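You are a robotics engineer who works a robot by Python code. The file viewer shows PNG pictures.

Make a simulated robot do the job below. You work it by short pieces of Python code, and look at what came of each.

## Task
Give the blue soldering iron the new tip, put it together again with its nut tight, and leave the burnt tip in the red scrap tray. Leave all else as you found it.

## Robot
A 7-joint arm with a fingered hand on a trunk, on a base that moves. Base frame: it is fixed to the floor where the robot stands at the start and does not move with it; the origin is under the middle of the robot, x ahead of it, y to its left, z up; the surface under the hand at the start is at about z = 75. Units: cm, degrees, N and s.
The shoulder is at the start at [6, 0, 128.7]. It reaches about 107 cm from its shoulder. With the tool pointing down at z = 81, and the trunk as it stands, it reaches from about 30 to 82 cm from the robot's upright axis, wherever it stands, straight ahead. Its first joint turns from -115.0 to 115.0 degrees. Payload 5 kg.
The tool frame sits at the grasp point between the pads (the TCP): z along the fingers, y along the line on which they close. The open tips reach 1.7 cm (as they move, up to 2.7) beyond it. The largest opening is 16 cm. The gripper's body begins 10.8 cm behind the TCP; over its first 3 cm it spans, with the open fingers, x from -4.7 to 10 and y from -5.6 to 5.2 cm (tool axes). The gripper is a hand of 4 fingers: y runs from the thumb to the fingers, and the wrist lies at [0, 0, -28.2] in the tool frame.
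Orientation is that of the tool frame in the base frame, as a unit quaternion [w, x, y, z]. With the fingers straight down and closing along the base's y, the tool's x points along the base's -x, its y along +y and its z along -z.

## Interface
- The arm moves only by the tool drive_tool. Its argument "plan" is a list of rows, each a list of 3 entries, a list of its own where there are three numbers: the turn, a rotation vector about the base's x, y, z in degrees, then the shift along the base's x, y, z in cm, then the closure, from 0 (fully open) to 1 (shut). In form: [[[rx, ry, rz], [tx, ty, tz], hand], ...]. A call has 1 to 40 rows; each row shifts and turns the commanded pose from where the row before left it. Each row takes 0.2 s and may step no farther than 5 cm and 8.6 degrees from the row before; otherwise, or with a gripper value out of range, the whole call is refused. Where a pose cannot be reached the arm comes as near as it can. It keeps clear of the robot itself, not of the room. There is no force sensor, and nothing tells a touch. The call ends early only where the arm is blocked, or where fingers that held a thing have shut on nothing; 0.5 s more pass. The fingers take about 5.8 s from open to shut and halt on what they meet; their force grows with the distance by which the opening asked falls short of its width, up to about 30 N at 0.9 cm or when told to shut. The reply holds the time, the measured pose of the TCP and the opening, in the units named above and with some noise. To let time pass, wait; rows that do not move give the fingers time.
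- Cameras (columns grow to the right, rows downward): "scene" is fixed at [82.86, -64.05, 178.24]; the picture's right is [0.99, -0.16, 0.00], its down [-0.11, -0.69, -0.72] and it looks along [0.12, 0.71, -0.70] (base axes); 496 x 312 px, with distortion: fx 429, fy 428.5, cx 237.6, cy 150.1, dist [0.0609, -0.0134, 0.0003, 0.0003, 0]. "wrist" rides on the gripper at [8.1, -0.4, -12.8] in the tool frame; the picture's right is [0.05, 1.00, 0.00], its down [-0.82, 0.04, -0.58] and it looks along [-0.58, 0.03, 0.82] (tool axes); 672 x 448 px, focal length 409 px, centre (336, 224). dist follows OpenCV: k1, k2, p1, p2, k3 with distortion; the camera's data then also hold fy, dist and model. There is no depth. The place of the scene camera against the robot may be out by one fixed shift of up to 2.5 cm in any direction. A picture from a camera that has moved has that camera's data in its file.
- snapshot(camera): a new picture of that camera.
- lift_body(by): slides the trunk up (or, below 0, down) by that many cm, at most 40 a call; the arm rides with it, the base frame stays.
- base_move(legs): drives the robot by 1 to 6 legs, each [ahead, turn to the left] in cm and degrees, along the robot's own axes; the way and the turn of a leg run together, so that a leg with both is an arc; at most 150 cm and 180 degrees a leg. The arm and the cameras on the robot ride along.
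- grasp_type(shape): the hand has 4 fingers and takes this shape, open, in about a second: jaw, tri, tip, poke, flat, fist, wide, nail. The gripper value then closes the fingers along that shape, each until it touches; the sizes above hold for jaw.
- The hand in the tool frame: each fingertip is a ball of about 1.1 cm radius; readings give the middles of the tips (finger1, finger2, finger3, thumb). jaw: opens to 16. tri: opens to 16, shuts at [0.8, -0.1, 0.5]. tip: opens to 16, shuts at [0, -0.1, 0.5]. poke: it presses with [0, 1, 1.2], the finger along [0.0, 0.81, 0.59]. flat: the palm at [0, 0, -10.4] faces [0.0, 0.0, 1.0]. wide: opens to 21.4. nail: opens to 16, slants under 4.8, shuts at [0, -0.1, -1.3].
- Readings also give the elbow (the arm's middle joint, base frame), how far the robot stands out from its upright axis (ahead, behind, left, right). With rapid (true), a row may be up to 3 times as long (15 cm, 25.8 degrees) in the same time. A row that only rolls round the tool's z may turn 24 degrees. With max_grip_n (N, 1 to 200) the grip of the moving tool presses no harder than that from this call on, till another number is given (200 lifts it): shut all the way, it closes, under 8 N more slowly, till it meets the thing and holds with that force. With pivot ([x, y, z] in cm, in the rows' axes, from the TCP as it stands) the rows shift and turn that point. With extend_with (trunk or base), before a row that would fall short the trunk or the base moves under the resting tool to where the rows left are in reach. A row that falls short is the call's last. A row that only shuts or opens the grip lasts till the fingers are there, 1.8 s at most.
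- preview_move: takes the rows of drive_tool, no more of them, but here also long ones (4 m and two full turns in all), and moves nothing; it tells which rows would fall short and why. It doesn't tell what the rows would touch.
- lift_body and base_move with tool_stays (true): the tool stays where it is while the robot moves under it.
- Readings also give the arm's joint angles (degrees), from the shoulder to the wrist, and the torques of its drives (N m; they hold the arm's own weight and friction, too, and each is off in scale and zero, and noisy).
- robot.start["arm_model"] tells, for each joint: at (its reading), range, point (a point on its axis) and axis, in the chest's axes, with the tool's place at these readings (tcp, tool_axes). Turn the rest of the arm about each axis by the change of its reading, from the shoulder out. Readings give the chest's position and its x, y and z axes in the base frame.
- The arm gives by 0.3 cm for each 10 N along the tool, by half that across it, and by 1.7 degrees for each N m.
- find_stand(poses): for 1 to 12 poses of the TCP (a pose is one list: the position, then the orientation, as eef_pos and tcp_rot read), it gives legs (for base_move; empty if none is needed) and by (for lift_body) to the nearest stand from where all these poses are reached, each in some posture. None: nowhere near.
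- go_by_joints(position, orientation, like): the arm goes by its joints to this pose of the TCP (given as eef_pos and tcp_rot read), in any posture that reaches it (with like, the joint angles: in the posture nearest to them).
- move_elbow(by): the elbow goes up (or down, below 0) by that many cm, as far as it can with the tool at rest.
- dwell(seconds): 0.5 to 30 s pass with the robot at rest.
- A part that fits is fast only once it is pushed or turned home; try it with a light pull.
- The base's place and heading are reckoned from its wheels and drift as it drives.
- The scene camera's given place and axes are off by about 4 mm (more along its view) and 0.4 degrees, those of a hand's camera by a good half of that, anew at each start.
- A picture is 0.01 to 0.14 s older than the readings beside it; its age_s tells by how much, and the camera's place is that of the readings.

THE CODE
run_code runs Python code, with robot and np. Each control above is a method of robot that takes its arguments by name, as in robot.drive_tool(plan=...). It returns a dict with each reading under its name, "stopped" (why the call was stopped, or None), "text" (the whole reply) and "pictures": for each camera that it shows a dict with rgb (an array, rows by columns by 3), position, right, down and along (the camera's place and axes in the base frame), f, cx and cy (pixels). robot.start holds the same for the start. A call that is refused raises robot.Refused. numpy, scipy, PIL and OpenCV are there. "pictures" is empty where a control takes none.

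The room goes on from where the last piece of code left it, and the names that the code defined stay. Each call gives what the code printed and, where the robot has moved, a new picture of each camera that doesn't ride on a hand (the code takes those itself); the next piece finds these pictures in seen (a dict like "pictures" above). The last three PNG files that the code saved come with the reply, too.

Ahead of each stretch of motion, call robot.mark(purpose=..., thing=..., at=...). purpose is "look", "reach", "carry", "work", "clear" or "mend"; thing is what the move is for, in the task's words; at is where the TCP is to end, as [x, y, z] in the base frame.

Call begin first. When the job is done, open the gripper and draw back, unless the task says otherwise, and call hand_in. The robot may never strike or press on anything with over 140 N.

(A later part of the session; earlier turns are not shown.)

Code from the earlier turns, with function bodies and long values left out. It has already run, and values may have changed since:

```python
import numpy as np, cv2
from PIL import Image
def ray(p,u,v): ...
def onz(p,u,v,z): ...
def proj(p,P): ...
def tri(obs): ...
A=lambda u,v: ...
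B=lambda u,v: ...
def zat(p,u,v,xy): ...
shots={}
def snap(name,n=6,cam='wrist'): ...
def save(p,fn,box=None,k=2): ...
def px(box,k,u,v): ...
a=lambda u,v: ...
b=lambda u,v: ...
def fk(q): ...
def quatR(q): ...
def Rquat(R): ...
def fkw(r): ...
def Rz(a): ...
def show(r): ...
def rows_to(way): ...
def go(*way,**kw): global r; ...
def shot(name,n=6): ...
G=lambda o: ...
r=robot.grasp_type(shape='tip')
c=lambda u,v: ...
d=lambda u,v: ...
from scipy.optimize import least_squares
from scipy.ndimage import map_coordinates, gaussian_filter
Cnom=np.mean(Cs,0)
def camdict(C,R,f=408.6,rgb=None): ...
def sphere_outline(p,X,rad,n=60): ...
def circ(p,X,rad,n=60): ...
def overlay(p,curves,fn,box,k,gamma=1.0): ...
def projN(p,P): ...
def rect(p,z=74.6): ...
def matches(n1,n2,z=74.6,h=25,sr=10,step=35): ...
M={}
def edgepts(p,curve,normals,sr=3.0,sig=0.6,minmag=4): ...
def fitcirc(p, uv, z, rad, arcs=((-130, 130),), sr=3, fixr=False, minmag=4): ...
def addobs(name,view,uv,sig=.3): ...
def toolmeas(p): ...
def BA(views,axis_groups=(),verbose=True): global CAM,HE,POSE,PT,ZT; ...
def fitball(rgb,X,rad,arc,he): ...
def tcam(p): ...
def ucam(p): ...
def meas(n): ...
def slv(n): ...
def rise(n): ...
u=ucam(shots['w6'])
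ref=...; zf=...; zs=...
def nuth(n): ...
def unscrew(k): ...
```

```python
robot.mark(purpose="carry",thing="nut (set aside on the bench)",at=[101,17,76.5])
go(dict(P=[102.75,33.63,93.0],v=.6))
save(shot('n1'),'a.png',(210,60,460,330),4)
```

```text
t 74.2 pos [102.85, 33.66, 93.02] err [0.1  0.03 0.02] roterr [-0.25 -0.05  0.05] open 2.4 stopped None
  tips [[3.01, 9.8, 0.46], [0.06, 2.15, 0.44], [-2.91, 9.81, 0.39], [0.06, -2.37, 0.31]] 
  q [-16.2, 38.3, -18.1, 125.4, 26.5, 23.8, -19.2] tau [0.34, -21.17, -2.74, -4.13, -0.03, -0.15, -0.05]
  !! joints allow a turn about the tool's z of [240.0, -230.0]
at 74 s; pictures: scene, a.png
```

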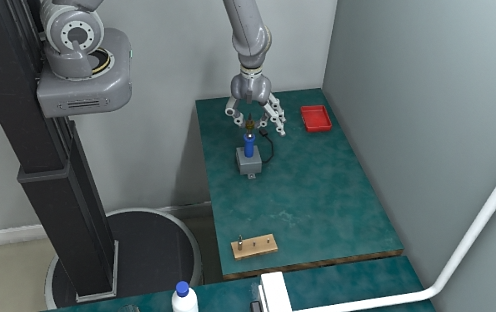

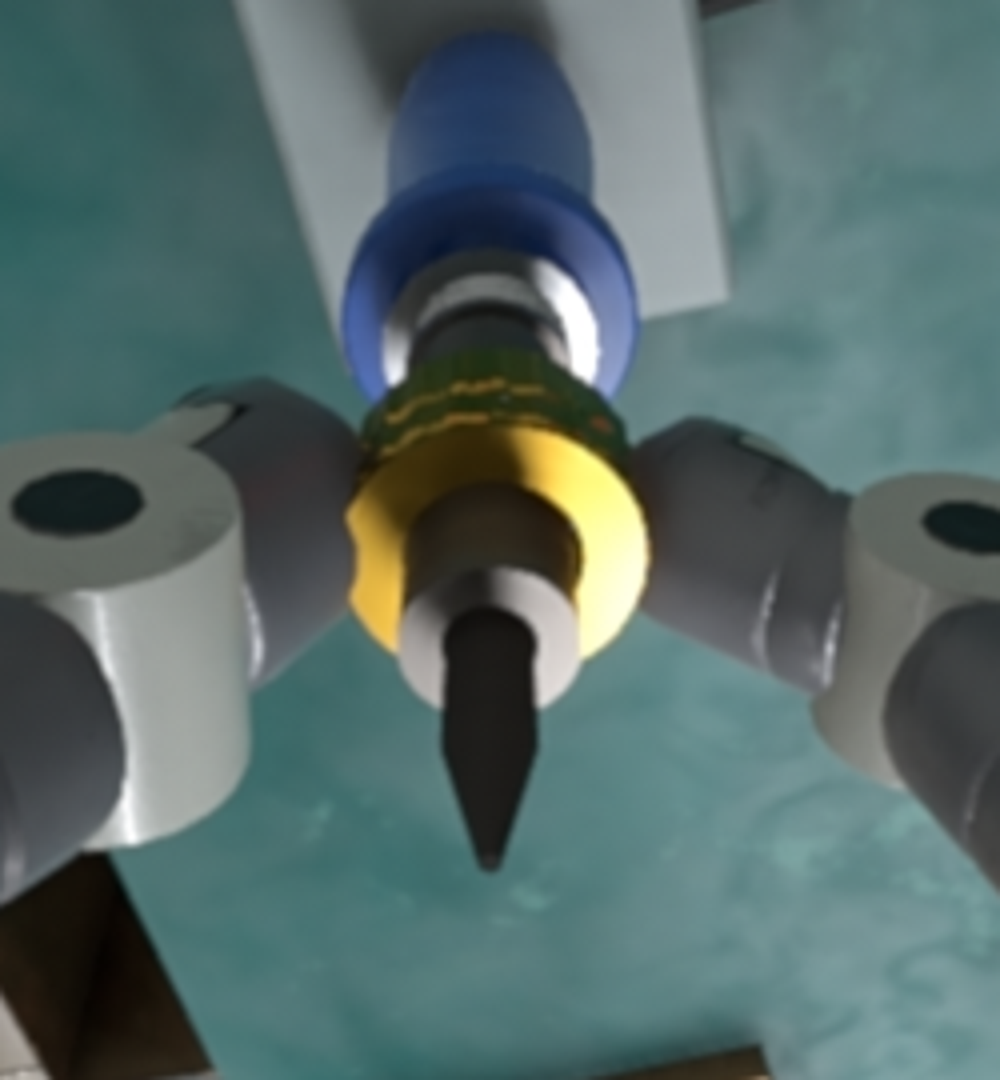

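```python
go(dict(P=[102.72,33.63,96.0],v=1.0),dict(P=[102.72,33.63,100.2],v=1.5))
save(shot('n2'),'a.png',(210,10,460,280),4)
go(dict(P=[102.3,29.5,100.2],v=2.2),dict(P=[101.6,22,96],v=3),dict(P=[101,15.5,86],v=3),dict(P=[101,15,79],v=2))
save(shot('n3'),'b.png')
```

```text
t 76.1 pos [102.65, 33.42, 100.14] err [-0.07 -0.21 -0.06] roterr [-0.14  0.18  0.05] open 2.4 stopped None
  tips [[3.01, 9.8, 0.46], [0.06, 2.15, 0.44], [-2.91, 9.81, 0.39], [0.06, -2.37, 0.31]] 
  q [-22.7, 29.0, -26.0, 126.5, 16.4, 34.3, -15.6] tau [1.77, -19.26, -2.57, -5.93, -0.02, -0.08, -0.15]
  !! joints allow a turn about the tool's z of [260.0, -220.0]
t 79.2 pos [100.85, 15.01, 79.05] err [-0.15  0.01  0.05] roterr [-0.25 -0.05  0.21] open 2.4 stopped None
  tips [[3.01, 9.8, 0.46], [0.06, 2.15, 0.44], [-2.91, 9.81, 0.39], [0.06, -2.37, 0.31]] 
  q [19.0, 58.6, -6.5, 113.9, 32.6, 10.8, -44.3] tau [1.72, -24.65, -1.09, -2.8, 0.26, -0.34, -0.02]
  !! joints allow a turn about the tool's z of [260.0, -220.0]
at 79 s; pictures: scene, a.png, b.png
```

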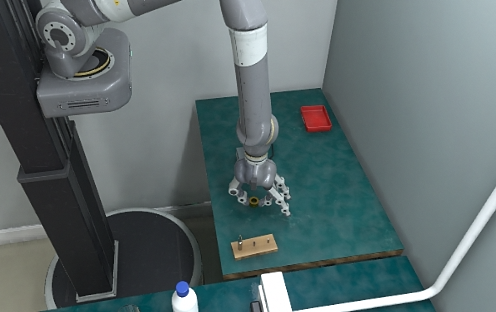

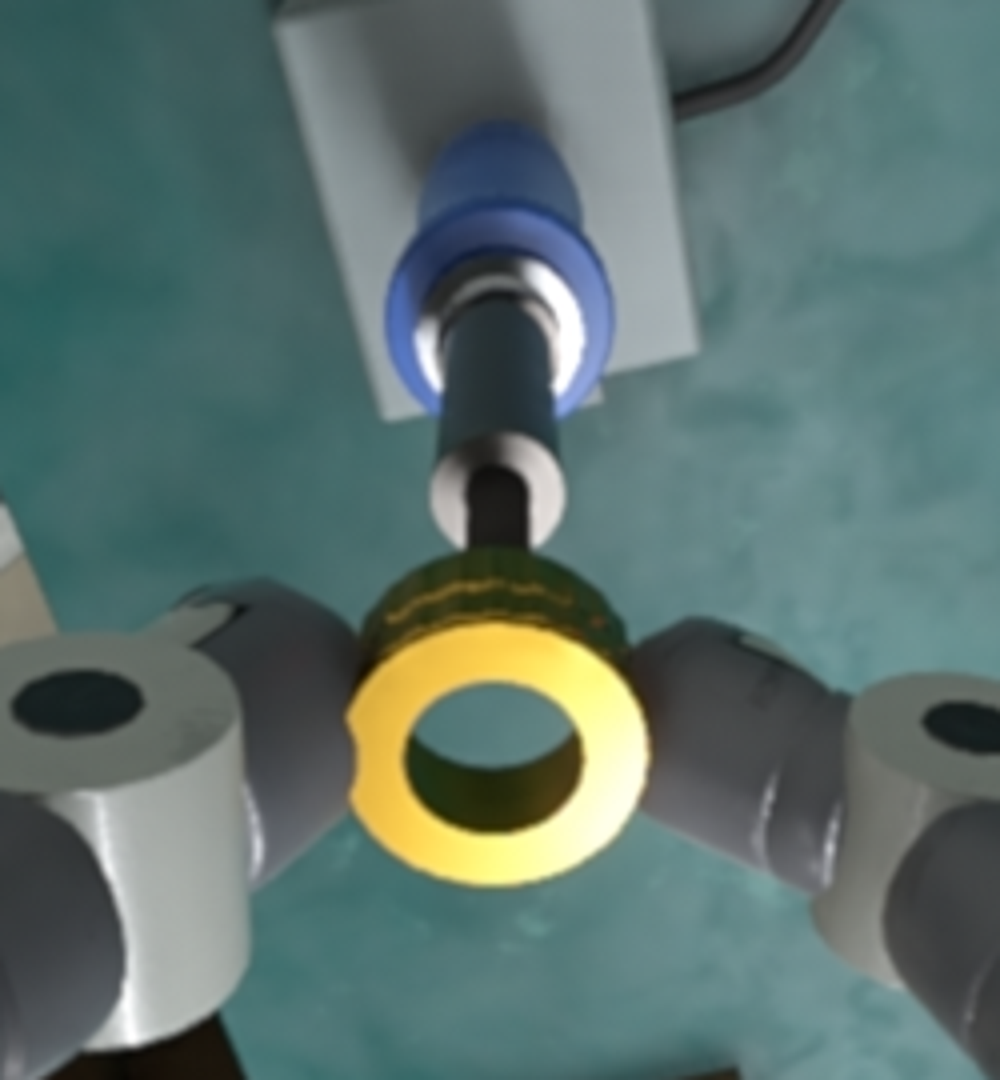

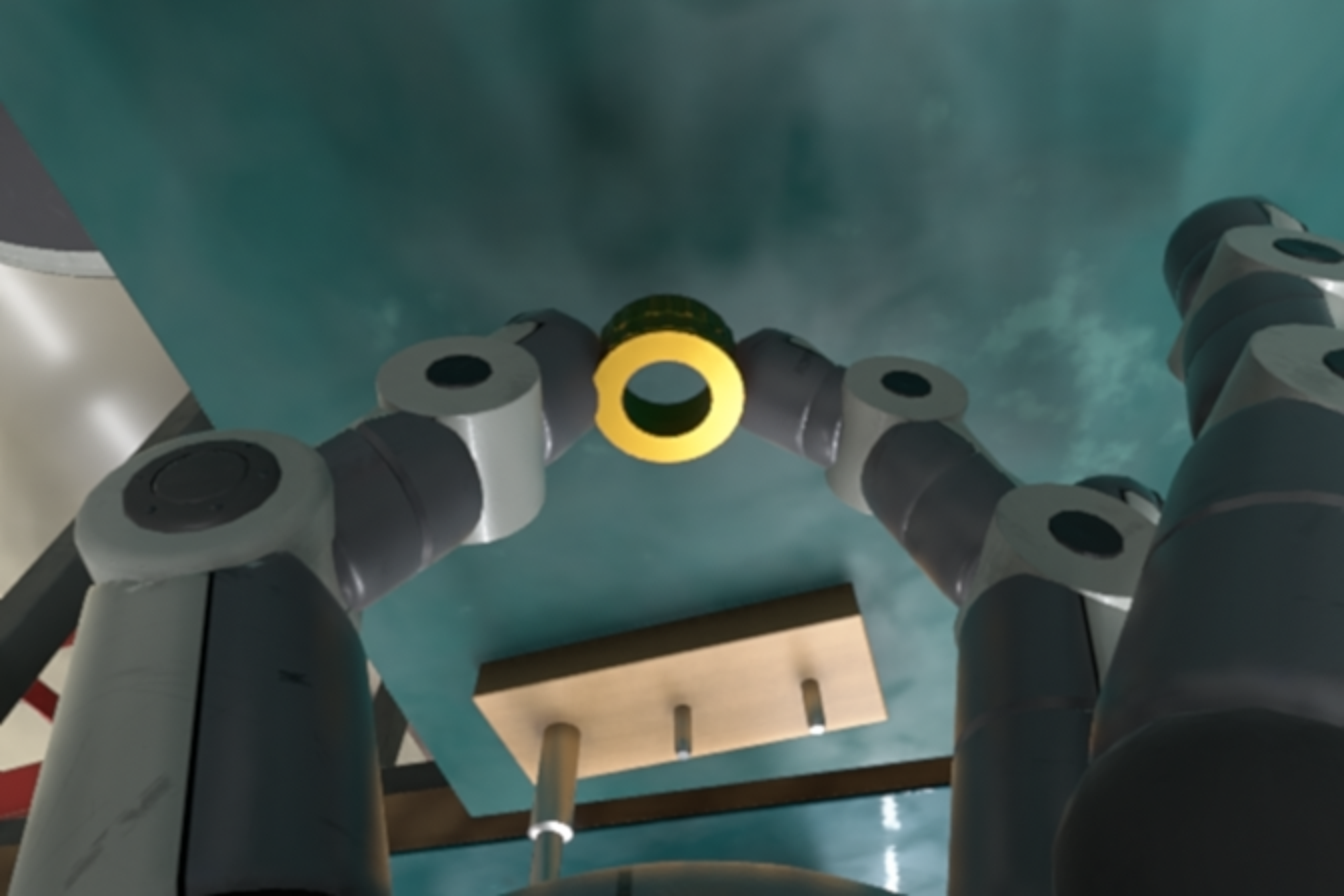

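```python
save(shots['n3'],'a.png',(230,280,450,448),6)
u=ucam(shots['n3'])
for z in (0.1,0.3,0.5):
    print(z,fitcirc(u,(333.5,200),z,1.4,((-60,60),(120,240)))[1::2],fitcirc(u,(333.5,200),z,.83,((-180,180),))[1::2])
print('nut bottom',zat(u,333.5,147,[-1.42,0.03]))
```

```text
0.1 (array([0.09, 0.03, 1.45]), np.float64(0.004746299295533026)) (array([0.08, 0.03, 0.84]), np.float64(0.0033286324833140227))
0.3 (array([-0.03,  0.03,  1.42]), np.float64(0.004673489219192571)) (array([-0.04,  0.03,  0.83]), np.float64(0.0032775474957659613))
0.5 (array([-0.16,  0.02,  1.4 ]), np.float64(0.004600739911440588)) (array([-0.17,  0.02,  0.82]), np.float64(0.003226531434434728))
nut bottom [-1.42 -0.03 -1.28]
at 79 s; pictures: a.png
```

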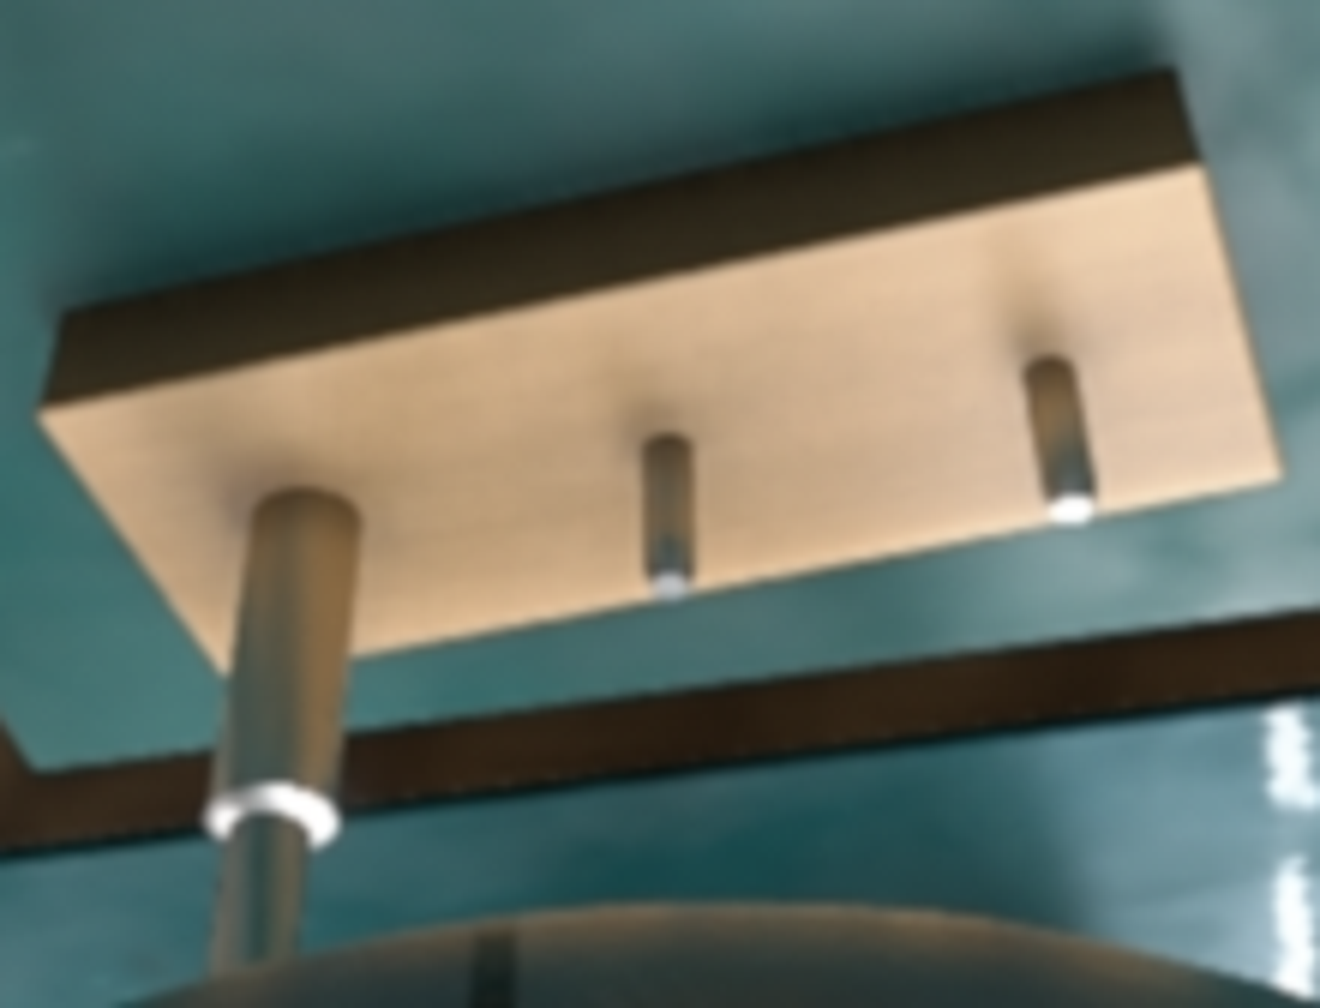

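```python
for n,q in dict(shoulder=(272,821),bot=(304,528),peg2=(669,587),peg3=(1072,508),c2=(38,413),c3=(1203,162),c4=(1282,477)).items(): addobs(n,'n3',px((230,280),6,*q),.4)
for v,uv in (('n2',(334.2,133.5)),('n1',(332.3,220))):
    uv,par,E,sd=fitcirc(shots[v],uv,94.2,.8,((-120,120),),sr=4);print(v,uv,par,sd);addobs('sltop',v,uv)
for v in ('w8','w12','w15','w18','u5b','w11','w14','w17'):
    addobs('sltop',v,slv(v)[0] if v!='w8' else (331.82,285.81))
names=['w2b','w3','w4','w5','w6','n1','n2','n3','w8','w12','w15','w11','w14']
for a_,b_ in [('w2b','n3'),('w3','n3'),('n2','n3'),('n1','n2'),('n2','w5'),('n2','w4'),('w3','n2')]:
    M[a_,b_]=matches(a_,b_);print(a_,b_,len(M[a_,b_]))
BA(names,[('nuttop','sltop','oldtip')])
for n,q in (('c2',(62,312)),('c3',(1175,66))): print(zat(CAM['n3'],*px((230,280),6,*q),PT[n][:2]))
```

```text
n2 [334.03 133.67] [102.53  33.85   0.81] 0.00994961096626843
n1 [331.96 221.15] [102.6   33.82   0.81] 0.0217023555213746
w2b n3 0
w3 n3 0
n2 n3 0
n1 n2 13
n2 w5 2
n2 w4 2
w3 n2 0
he [-0.01  0.05  0.01 -0.14 -0.11  0.03 74.44 -0.17] sd [0.04 0.02 0.25 0.04 0.06 0.1  0.26 0.67] rms 0.670171463065306
tiptop [94.63  1.66 82.28] [0.05 0.05 0.27]
shoulder [94.62  1.61 79.1 ] [0.05 0.05 0.26]
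bot [94.58  1.66 75.89] [0.05 0.05 0.26]
peg2 [98.61  2.03 77.43] [0.04 0.05 0.26]
peg3 [102.62   2.44  77.41] [0.04 0.05 0.26]
c1 [92.86 -1.03 75.91] [0.06 0.06 0.29]
c2 [92.4   3.92 75.77] [0.05 0.05 0.26]
c3 [104.38   5.14  75.78] [0.04 0.05 0.26]
c4 [104.86   0.13  75.76] [0.05 0.06 0.26]
nuttop [102.72  33.63  89.68] [0.02 0.02 0.26]
sltop [102.72  33.64  94.15] [0.02 0.02 0.25]
oldtip [102.71  33.62  96.84] [0.02 0.03 0.25]
w2b [-0.06  0.01 -0.03] [-0.02 -0.03 -0.01]
w3 [-0.1   0.13  0.  ] [-0.    0.18 -0.2 ]
w4 [-0.05  0.08  0.1 ] [-0.02  0.13 -0.43]
w5 [-0.09  0.01 -0.  ] [ 0.22  0.23 -0.48]
w6 [-0.08 -0.03 -0.01] [ 0.21 -0.04 -0.18]
n1 [-0.05  0.09 -0.01] [-0.21 -0.12  0.03]
n2 [-0.11 -0.07 -0.03] [-0.15  0.22  0.08]
n3 [-0.16  0.15  0.03] [-0.17 -0.08  0.15]
w8 [-0.06  0.08  0.  ] [-0.19 -0.02  0.  ]
w12 [-0.11  0.08 -0.2 ] [-0.25  0.09  0.31]
w15 [-0.05  0.01 -0.3 ] [-0.13 -0.13  0.34]
w11 [ 0.02 -0.01  0.04] [ 0.26 -0.11 -0.34]
w14 [-0.01 -0.03 -0.02] [ 0.03  0.06 -0.72]
[92.42  3.91 74.47]
[104.34   5.14  74.51]
at 79 s; pictures: none, as the robot has not moved
```

```python
Cnom0=Cnom.copy();DZ=0.38
def tcam(p): return camdict(np.array([HE[0][0],HE[0][1],HE[0][2]-DZ]),HE[1],HE[2],p['rgb'])
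def wcam(p):
    P,R=toolmeas(p);t=tcam(p);return camdict(P+R@t['position'],R@HE[1],HE[2],p['rgb'])
go(dict(P=[101,15,76.5],v=.7))
shot('n4')
robot.mark(purpose="clear",thing="nut",at=[101,15,80])
go(dict(g=G(4.5)))
save(shot('n5'),'a.png',(210,80,460,280),4)
print(fitcirc(ucam(shots['n5']),(333.5,197),0,1.4,((-180,180),),sr=6)[1::2])
```

```text
t 80.3 pos [101.0, 15.0, 76.74] err [0.   0.   0.24] roterr [-0.25 -0.05  0.05] open 2.44 stopped None
  tips [[2.96, 9.53, 0.53], [0.02, 2.25, 0.57], [-3.11, 9.46, 0.45], [-0.02, -2.2, 0.32]] 
  q [20.4, 62.0, -5.1, 111.8, 33.0, 8.8, -44.1] tau [-0.02, -21.43, -0.12, -2.94, 0.19, -0.14, 0.04]
  !! joints allow a turn about the tool's z of [260.0, -220.0]
t 81.8 pos [100.93, 15.01, 76.73] err [-0.07  0.01  0.23] roterr [0.02 0.16 0.05] open 4.62 stopped None
  tips [[3.03, 12.14, -1.29], [0.03, 2.97, 0.49], [-3.05, 12.13, -1.3], [-0.01, -3.57, 0.38]] 
  q [20.1, 61.9, -5.4, 111.7, 32.8, 9.4, -44.0] tau [0.4, -23.61, -0.28, -4.21, 0.28, -0.58, -0.04]
  !! joints allow a turn about the tool's z of [260.0, -220.0]
(array([-0.16,  0.11,  1.39]), np.float64(0.0038627072503979003))
at 82 s; pictures: scene, a.png
```

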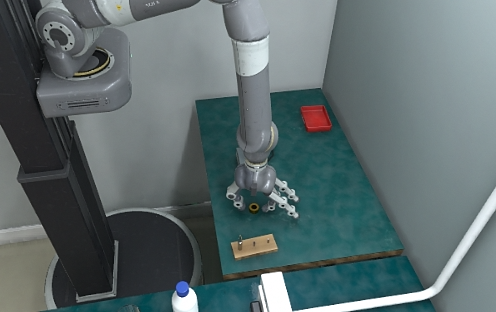

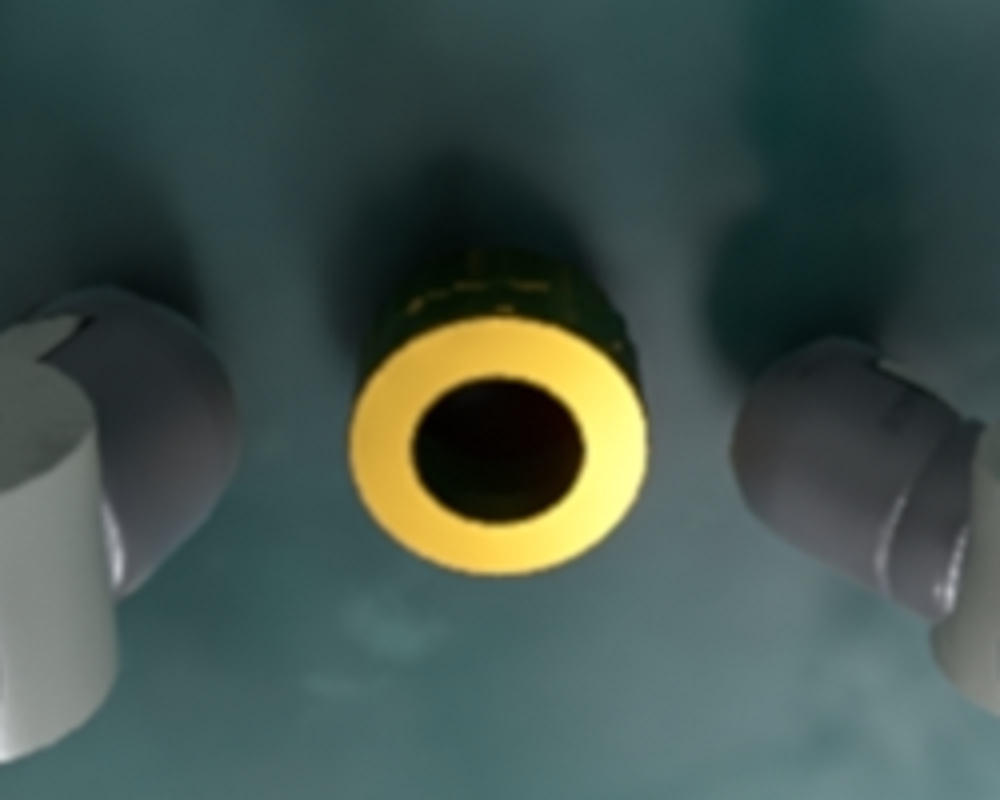

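```python
DZ=0.48
print('nut on bench',fitcirc(wcam(shots['n5']),(334,191),76.6,1.4,((-180,180),),sr=6)[1::2])
AX=np.array([102.72,33.635])
robot.mark(purpose="reach",thing="sleeve of the soldering iron",at=[102.72,33.63,93.2])
go(dict(P=[101,15,79.5],v=1.5),dict(P=[101.2,16,92],psi=-65,v=3),dict(P=[101.6,20,99],psi=-41),dict(P=[102.3,28,100.6],psi=-17),dict(P=[102.76,33.6,100.0],psi=0,v=2,g=G(4)),dict(P=[102.78,33.63,93.2],v=1.5,g=G(3.2)))
save(shot('s1'),'a.png',(210,60,460,330),4)
print(fitcirc(ucam(shots['s1']),(332,218),94.63-93.2,.8,((-130,130),),sr=5)[1::2])
```

```text
nut on bench (array([100.98,  15.03,   1.42]), np.float64(0.004461591494258733))
t 86.5 pos [102.66, 33.58, 93.21] err [-0.12 -0.05  0.01] roterr [0.11 0.11 0.  ] open 3.04 stopped None
  tips [[2.99, 11.97, -1.08], [-0.04, 2.6, 0.57], [-3.0, 12.07, -0.99], [-0.04, -2.82, 0.43]] 
  q [4.1, 36.3, 3.9, 125.7, -11.9, 21.1, -89.1] tau [0.16, -20.13, 0.19, -5.26, 0.07, -0.29, 0.03]
  !! joints allow a turn about the tool's z of [350.0, -120.0]
(array([0.18, 0.07, 0.8 ]), np.float64(0.02144177110017796))
at 87 s; pictures: scene, a.png
```

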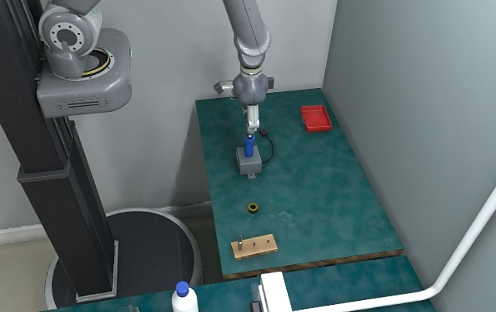

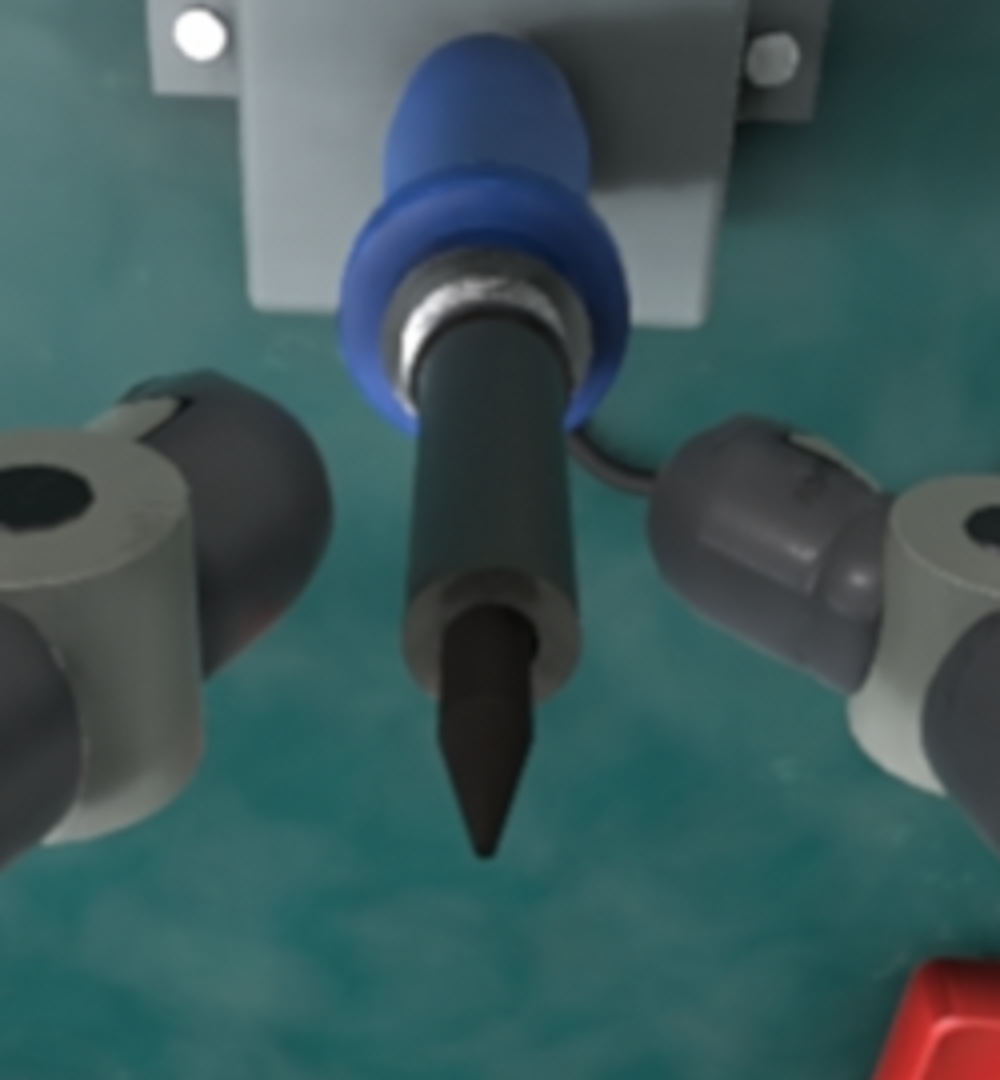

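```python
u=ucam(shots['s1']);print(toolmeas(shots['s1'])[0],onz(u,*px((210,60),4,486,849),96.84+DZ-93.2))
print('flange',fitcirc(u,(331,138),87.6-93.2,1.8,((-130,-55),(55,125)),sr=5)[1::2])
go(dict(d=[0.14,0,0],g=G(2.4)))
shot('s2');u=ucam(shots['s2'])
print(fitcirc(u,(332,215),94.63-93.2,.8,((-130,130),),sr=5)[1::2],'flange',fitcirc(u,(331,136),87.6-93.2,1.8,((-130,-55),(55,125)),sr=5)[1::2])
```

```text
[102.54  33.56  93.21] [0.19 0.04 4.12]
flange (array([ 0.24, -0.06,  1.82]), np.float64(0.019824440153991322))
t 87.2 pos [102.85, 33.55, 93.13] err [-0.07 -0.08 -0.07] roterr [0.11 0.11 0.  ] open 2.51 stopped None
  tips [[3.02, 12.08, -1.18], [-0.04, 1.72, 0.35], [-2.99, 12.12, -1.11], [-0.03, -2.12, 0.24]] 
  q [4.1, 36.4, 3.9, 125.4, -11.9, 21.2, -89.2] tau [1.45, -20.79, 0.29, -4.7, 0.13, -0.27, -0.05]
  !! joints allow a turn about the tool's z of [350.0, -120.0]
(array([ 0.03, -0.04,  0.8 ]), np.float64(0.019989203869582566)) flange (array([ 0.1 , -0.05,  1.82]), np.float64(0.01754991311883359))
at 87 s; pictures: scene
```

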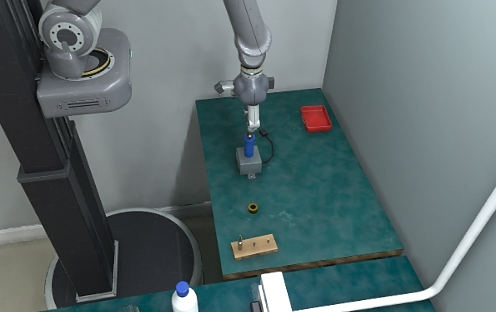

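```python
save(shots['s2'],'a.png',(210,60,460,330),4)
print(r['text'])
```

```text
time_s: 87.2
eef_pos: [102.85, 33.55, 93.13]
tcp_rot: [-0.001, 0.0, 1.0, 0.001]
opening: 2.51
shape: tip
fingertips: [[3.02, 12.08, -1.18], [-0.04, 1.72, 0.35], [-2.99, 12.12, -1.11], [-0.03, -2.12, 0.24]]
joint angles: [4.1, 36.4, 3.9, 125.4, -11.9, 21.2, -89.2]
joint torques: [1.45, -20.79, 0.29, -4.7, 0.13, -0.27, -0.05]
elbow: [86.99, 31.9, 157.65]
joints allow a turn about the tool's z of: [350.0, -120.0]
trunk travel left (down, up): [-89.6, 9.4]
robot x, y, heading: [54.8, 33.01, 1.2]
stands out: [53.5, 30.2, 34.5, 34.5]
chest position: [54.49, 33.13, 128.64]
chest axes: [[0.9999, 0.0161, -0.0001], [-0.0161, 0.9999, -0.0001], [0.0001, 0.0001, 1.0]]
at 87 s; pictures: a.png
```

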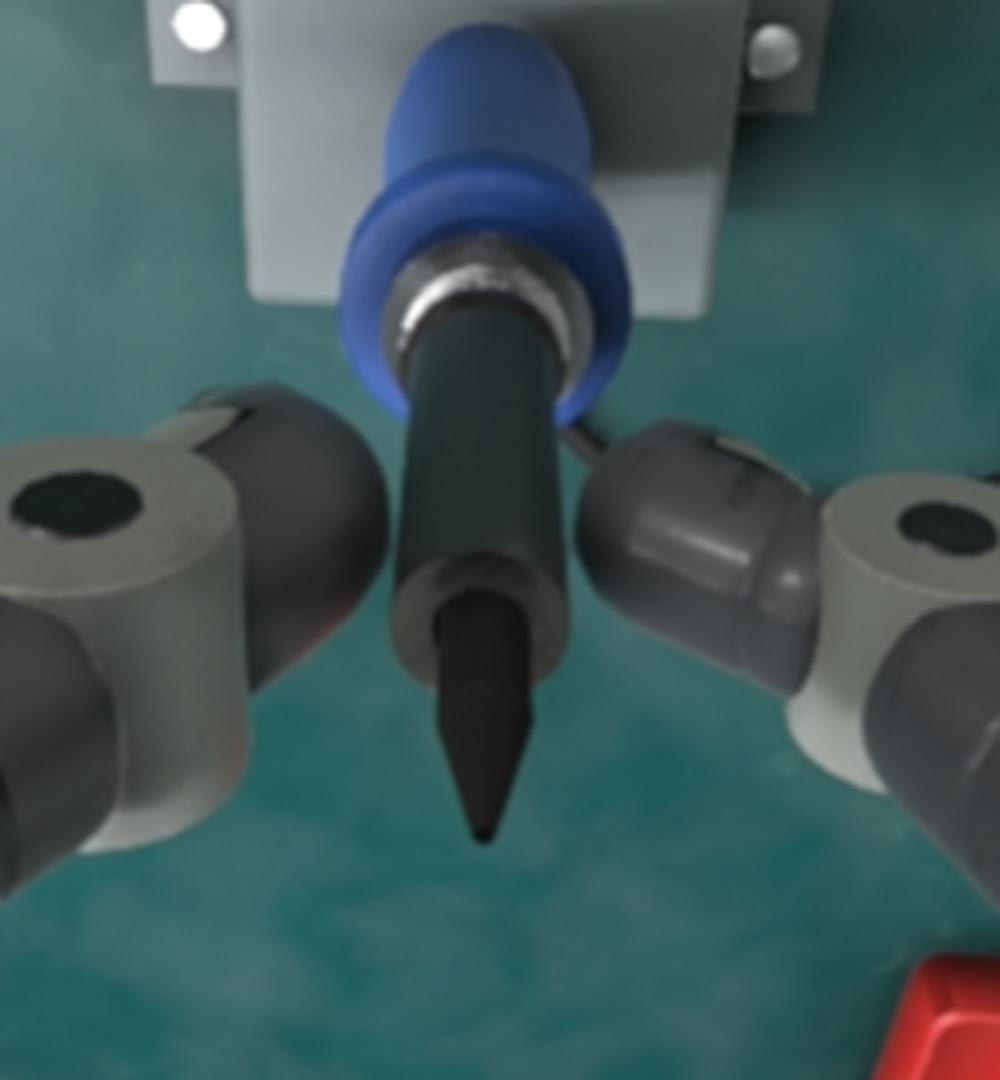

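```python
go(dict(g=1.0),max_grip_n=12)
save(shot('s3'),'a.png',(210,60,460,330),4)
robot.mark(purpose="carry",thing="sleeve (park it on a free peg)",at=[102.6,2.45,80.6])
go(dict(d=[0,0,2.0],v=.5))
save(shot('s4'),'b.png',(210,60,460,330),4)
```

```text
t 88.6 pos [102.85, 33.57, 93.12] err [-0.07 -0.06 -0.08] roterr [0.11 0.11 0.  ] open 1.1 stopped None
  tips [[2.9, 11.41, -0.55], [0.02, 1.53, 0.65], [-2.96, 11.41, -0.54], [-0.02, -1.74, 0.35]] 
  q [4.2, 36.4, 3.9, 125.5, -11.9, 21.1, -89.2] tau [1.01, -20.34, -0.03, -4.89, 0.08, -0.15, -0.06]
  !! joints allow a turn about the tool's z of [350.0, -120.0]
t 89.8 pos [102.83, 33.55, 95.18] err [-0.09 -0.08 -0.02] roterr [0.11 0.   0.  ] open 1.1 stopped None
  tips [[3.02, 9.48, 0.45], [0.02, 1.53, 0.65], [-2.98, 9.5, 0.48], [-0.02, -1.74, 0.35]] 
  q [4.7, 33.3, 4.6, 126.0, -12.5, 24.1, -90.1] tau [0.59, -19.8, -0.14, -5.14, -0.05, -0.04, 0.0]
  !! joints allow a turn about the tool's z of [350.0, -120.0]
at 90 s; pictures: scene, a.png, b.png
```

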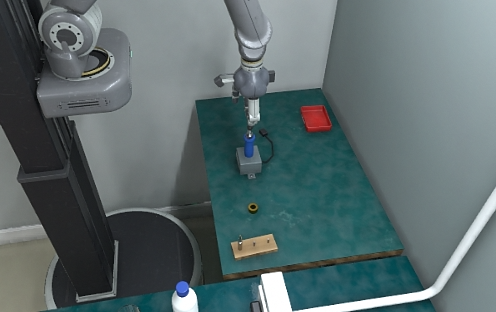

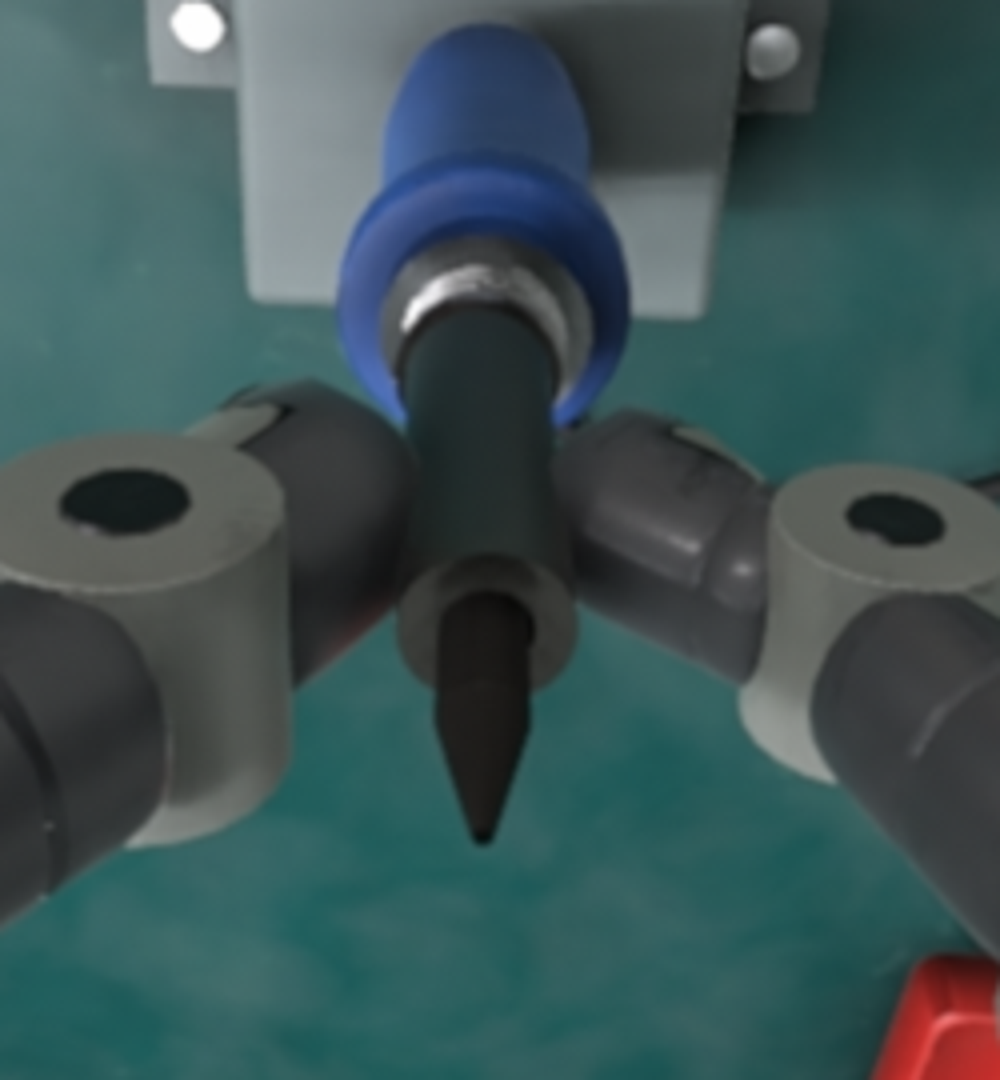

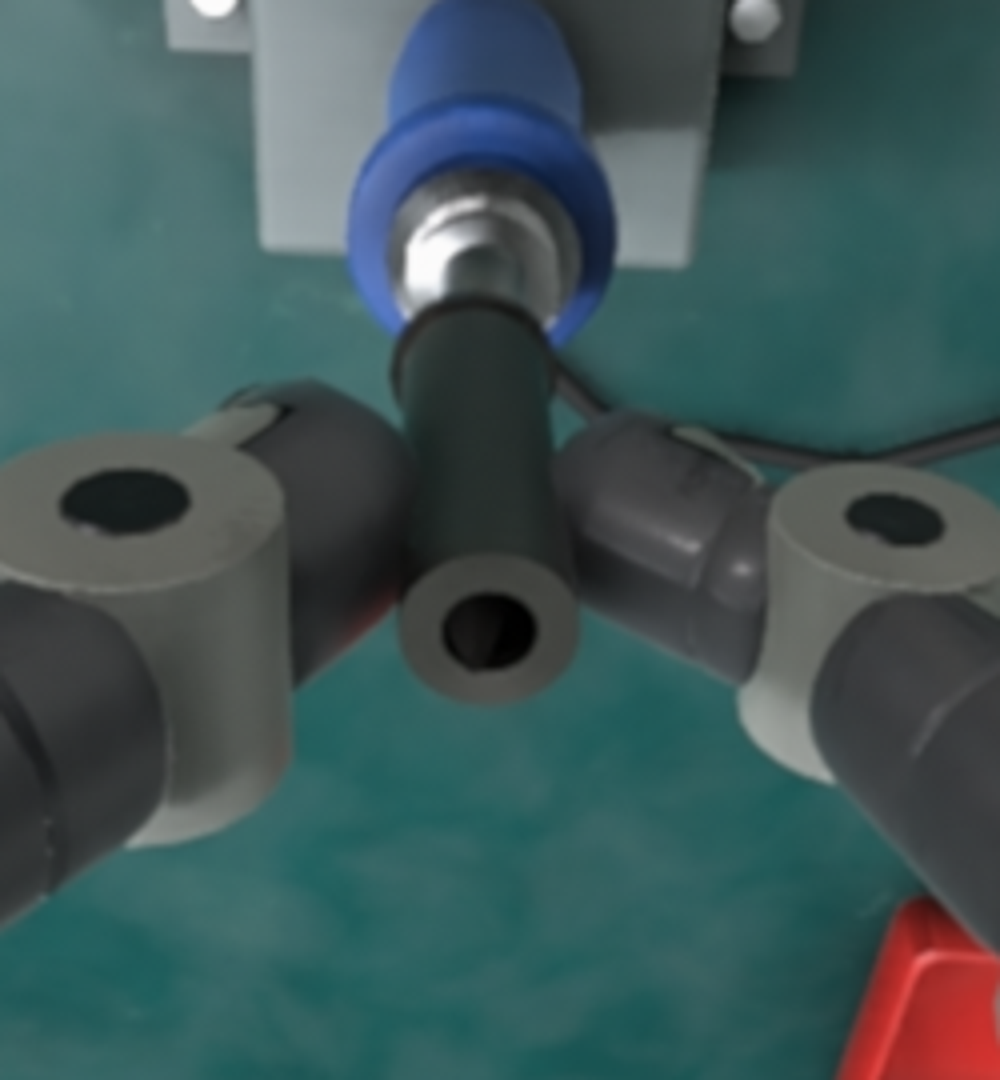

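```python
go(dict(d=[0,0.05,4.5],v=.8),dict(P=[102.9,33.66,103.0],v=1.2))
save(shot('s5'),'b.png',(210,10,460,280),4)
u=ucam(shots['s5'])
print('top',fitcirc(u,(332,217),1.5,.8,((-180,180),),sr=4)[1::2])
for z in (-3,-3.4,-3.8): print(z,fitcirc(u,(328,153),z,.98,((-90,90),),sr=3)[1::2])
```

```text
t 92.1 pos [102.91, 33.8, 102.9] err [ 0.01  0.14 -0.1 ] roterr [0.11 0.   0.11] open 1.1 stopped None
  tips [[3.02, 9.48, 0.45], [0.02, 1.53, 0.65], [-2.98, 9.5, 0.48], [-0.02, -1.74, 0.35]] 
  q [4.8, 22.8, 4.8, 126.2, -12.4, 36.0, -96.1] tau [0.78, -17.86, 0.03, -6.08, 0.06, 0.04, 0.06]
  !! joints allow a turn about the tool's z of [360.0, -110.0]
top (array([0.01, 0.04, 0.81]), np.float64(0.009936726364431532))
-3 (array([-0.33, -0.17,  0.9 ]), np.float64(0.015692463051902097))
-3.4 (array([-0.14, -0.17,  0.92]), np.float64(0.01607549654398098))
-3.8 (array([ 0.05, -0.16,  0.94]), np.float64(0.01645995173492007))
at 92 s; pictures: scene, b.png
```

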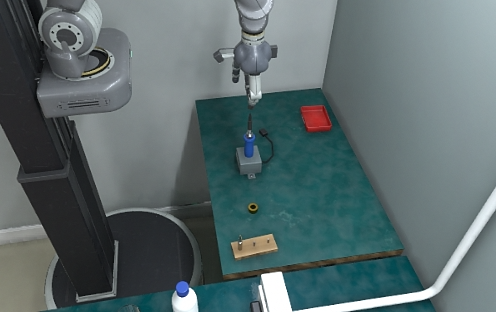

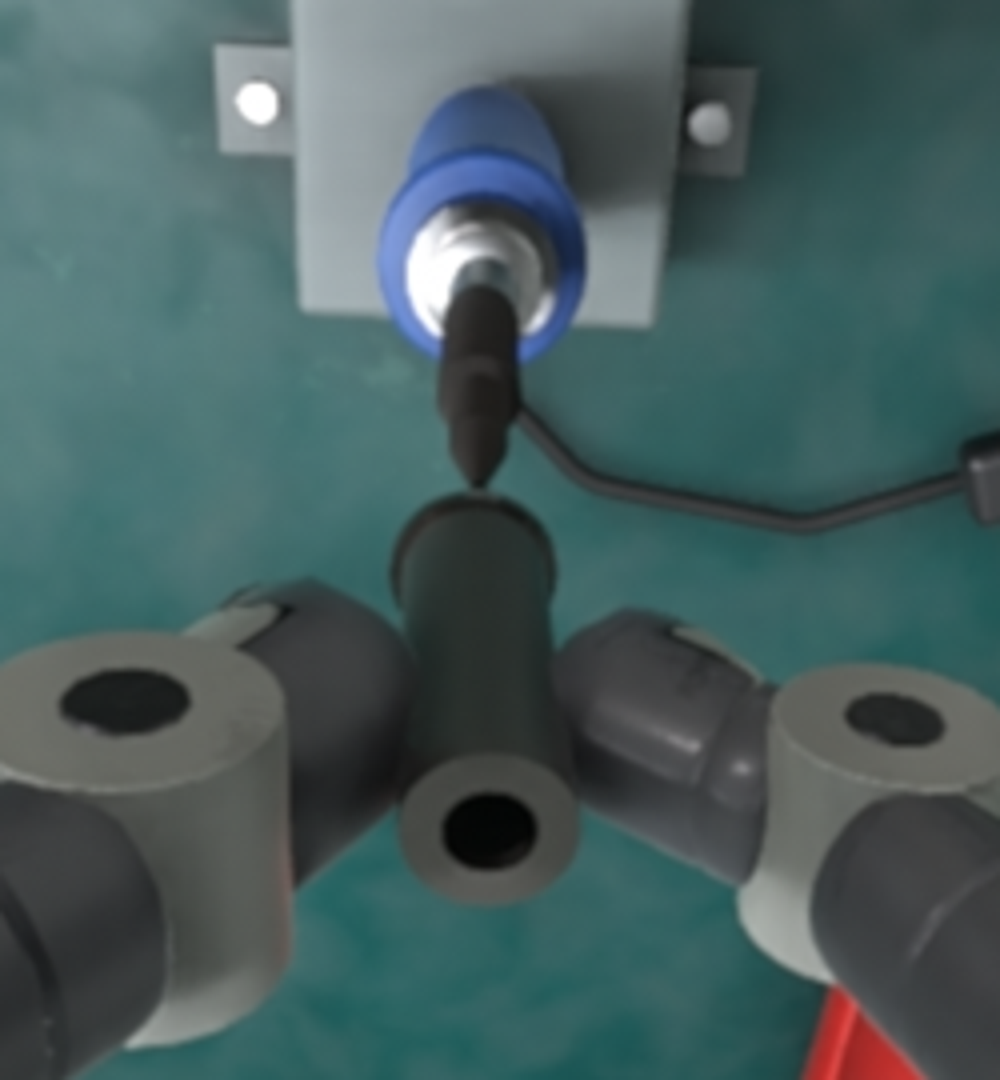

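```python
go(dict(P=[102.9,31,103],v=1.5),dict(P=[102.8,18,101],v=3.3),dict(P=[102.75,8,94],v=3.2),dict(P=[102.7,3,87],v=2.8),dict(P=[102.7,2.5,82.9],v=1.5))
save(shot('s6'),'b.png',(210,10,460,280),4)
print(toolmeas(shots['s6'])[0])
```

```text
t 95.8 pos [102.71, 2.53, 82.82] err [ 0.01  0.03 -0.08] roterr [0.   0.11 0.  ] open 1.1 stopped None
  tips [[3.02, 9.48, 0.45], [0.02, 1.53, 0.65], [-2.98, 9.5, 0.48], [-0.02, -1.74, 0.35]] 
  q [39.0, 57.1, 2.4, 102.3, -12.1, 24.1, -127.2] tau [0.46, -26.04, 0.46, -4.77, 0.03, -0.11, -0.02]
  !! joints allow a turn about the tool's z of [360.0, -80.0]
[102.66   2.53  82.79]
at 96 s; pictures: scene, b.png
```

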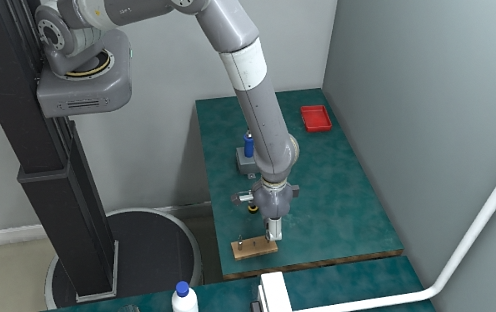

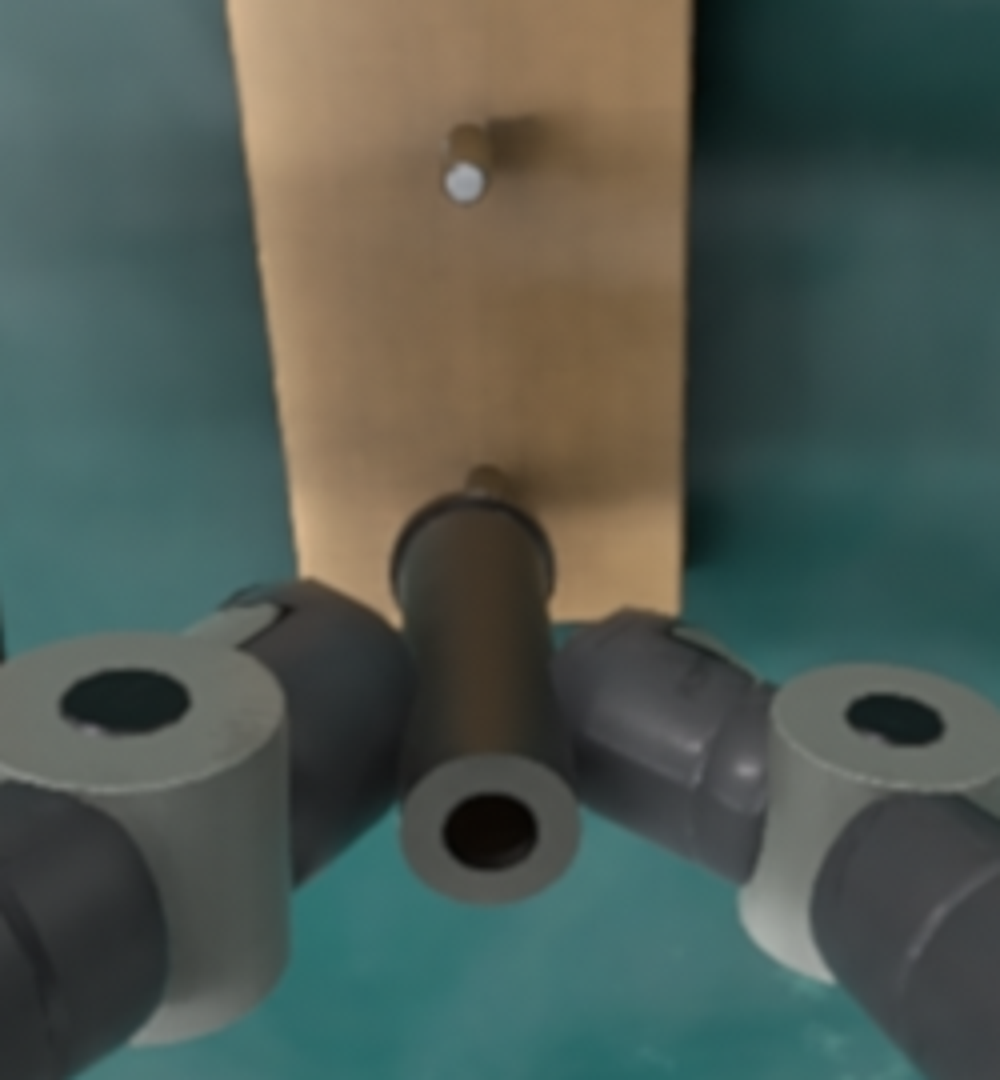

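```python
u=ucam(shots['s6']);print('peg3 foot',onz(u,*px((210,10),4,486,466),76.25-82.8)+[.25,0,0],'peg2 top',onz(u,*px((210,10),4,465,182),77.9-82.8))
go(dict(P=[102.68,2.56,80.02],v=.6))
save(shot('s7'),'a.png',(210,10,460,280),4)
```

```text
peg3 foot [ 0.15 -0.05 -6.55] peg2 top [-3.88 -0.43 -4.9 ]
t 97.3 pos [102.65, 2.45, 80.21] err [-0.03 -0.11  0.19] roterr [-0.11  0.    0.  ] open 1.11 stopped None
  tips [[3.02, 9.48, 0.45], [0.01, 1.39, 0.53], [-2.98, 9.5, 0.48], [-0.02, -1.74, 0.35]] 
  q [39.0, 60.7, 2.3, 100.5, -12.0, 21.8, -126.3] tau [0.11, -23.33, 0.29, -3.24, 0.24, -0.05, 0.13]
  !! joints allow a turn about the tool's z of [360.0, -80.0]
at 97 s; pictures: scene, a.png
```

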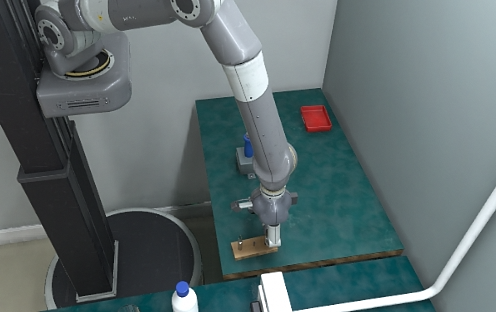

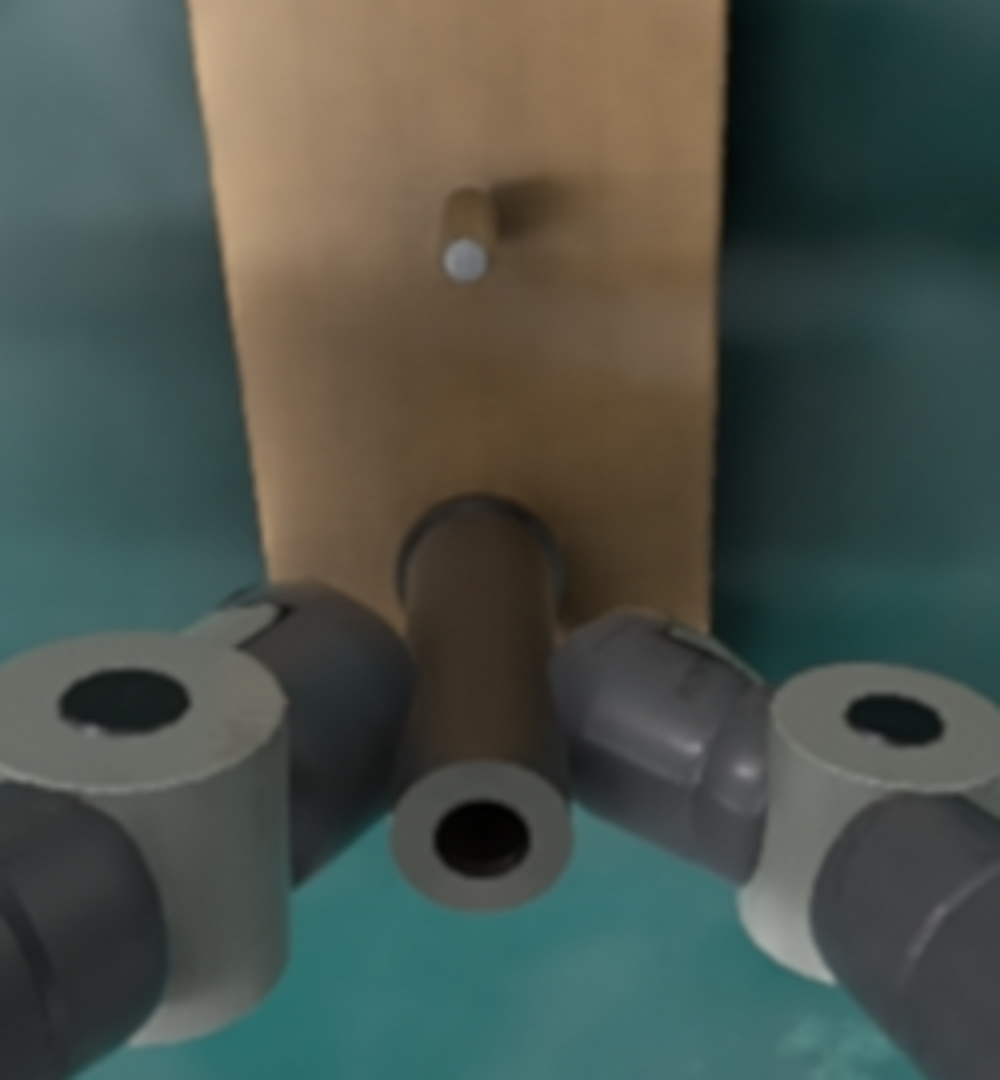

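```python
robot.mark(purpose="clear",thing="sleeve",at=[102.68,2.56,85])
go(dict(g=G(3.8)))
save(shot('s8'),'a.png',(210,10,460,280),4)
print('sleeve top',fitcirc(wcam(shots['s8']),(331,219),81.7,.8,((-180,180),),sr=5)[1::2])
robot.mark(purpose="reach",thing="burnt tip",at=[102.72,33.63,93.5])
go(dict(P=[102.68,2.56,85],v=1.8),dict(P=[102.7,7,94],v=3.4),dict(P=[102.75,17,100],v=3.9),dict(P=[102.8,29,101],v=4),dict(P=[102.85,33.6,100],v=2.4),dict(P=[102.87,33.67,93.5],v=1.5,g=G(3.2)))
save(shot('t1'),'b.png',(210,60,460,330),4)
print(toolmeas(shots['t1'])[0])
```

```text
t 98.8 pos [102.51, 2.54, 79.96] err [-0.17 -0.02 -0.06] roterr [-0.11  0.11  0.  ] open 3.75 stopped None
  tips [[2.93, 12.36, -1.38], [0.01, 2.88, 0.65], [-2.97, 12.34, -1.32], [-0.02, -3.19, 0.42]] 
  q [38.9, 60.9, 2.3, 100.5, -12.0, 21.7, -126.2] tau [0.79, -26.66, 0.62, -4.65, 0.12, -0.07, -0.03]
  !! joints allow a turn about the tool's z of [360.0, -80.0]
sleeve top (array([102.57,   2.52,   0.81]), np.float64(0.012132299914697733))
t 103.3 pos [102.77, 33.67, 93.39] err [-0.1   0.   -0.11] roterr [0.   0.23 0.  ] open 3.01 stopped None
  tips [[2.97, 12.4, -1.45], [0.02, 2.58, 0.62], [-3.02, 12.47, -1.51], [0.01, -2.85, 0.56]] 
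  q [3.3, 36.3, 3.4, 125.3, -11.9, 21.7, -89.2] tau [0.28, -20.9, 0.46, -4.75, 0.13, -0.08, -0.06]
  !! joints allow a turn about the tool's z of [350.0, -120.0]
[102.75  33.68  93.38]
at 103 s; pictures: scene, a.png, b.png
```

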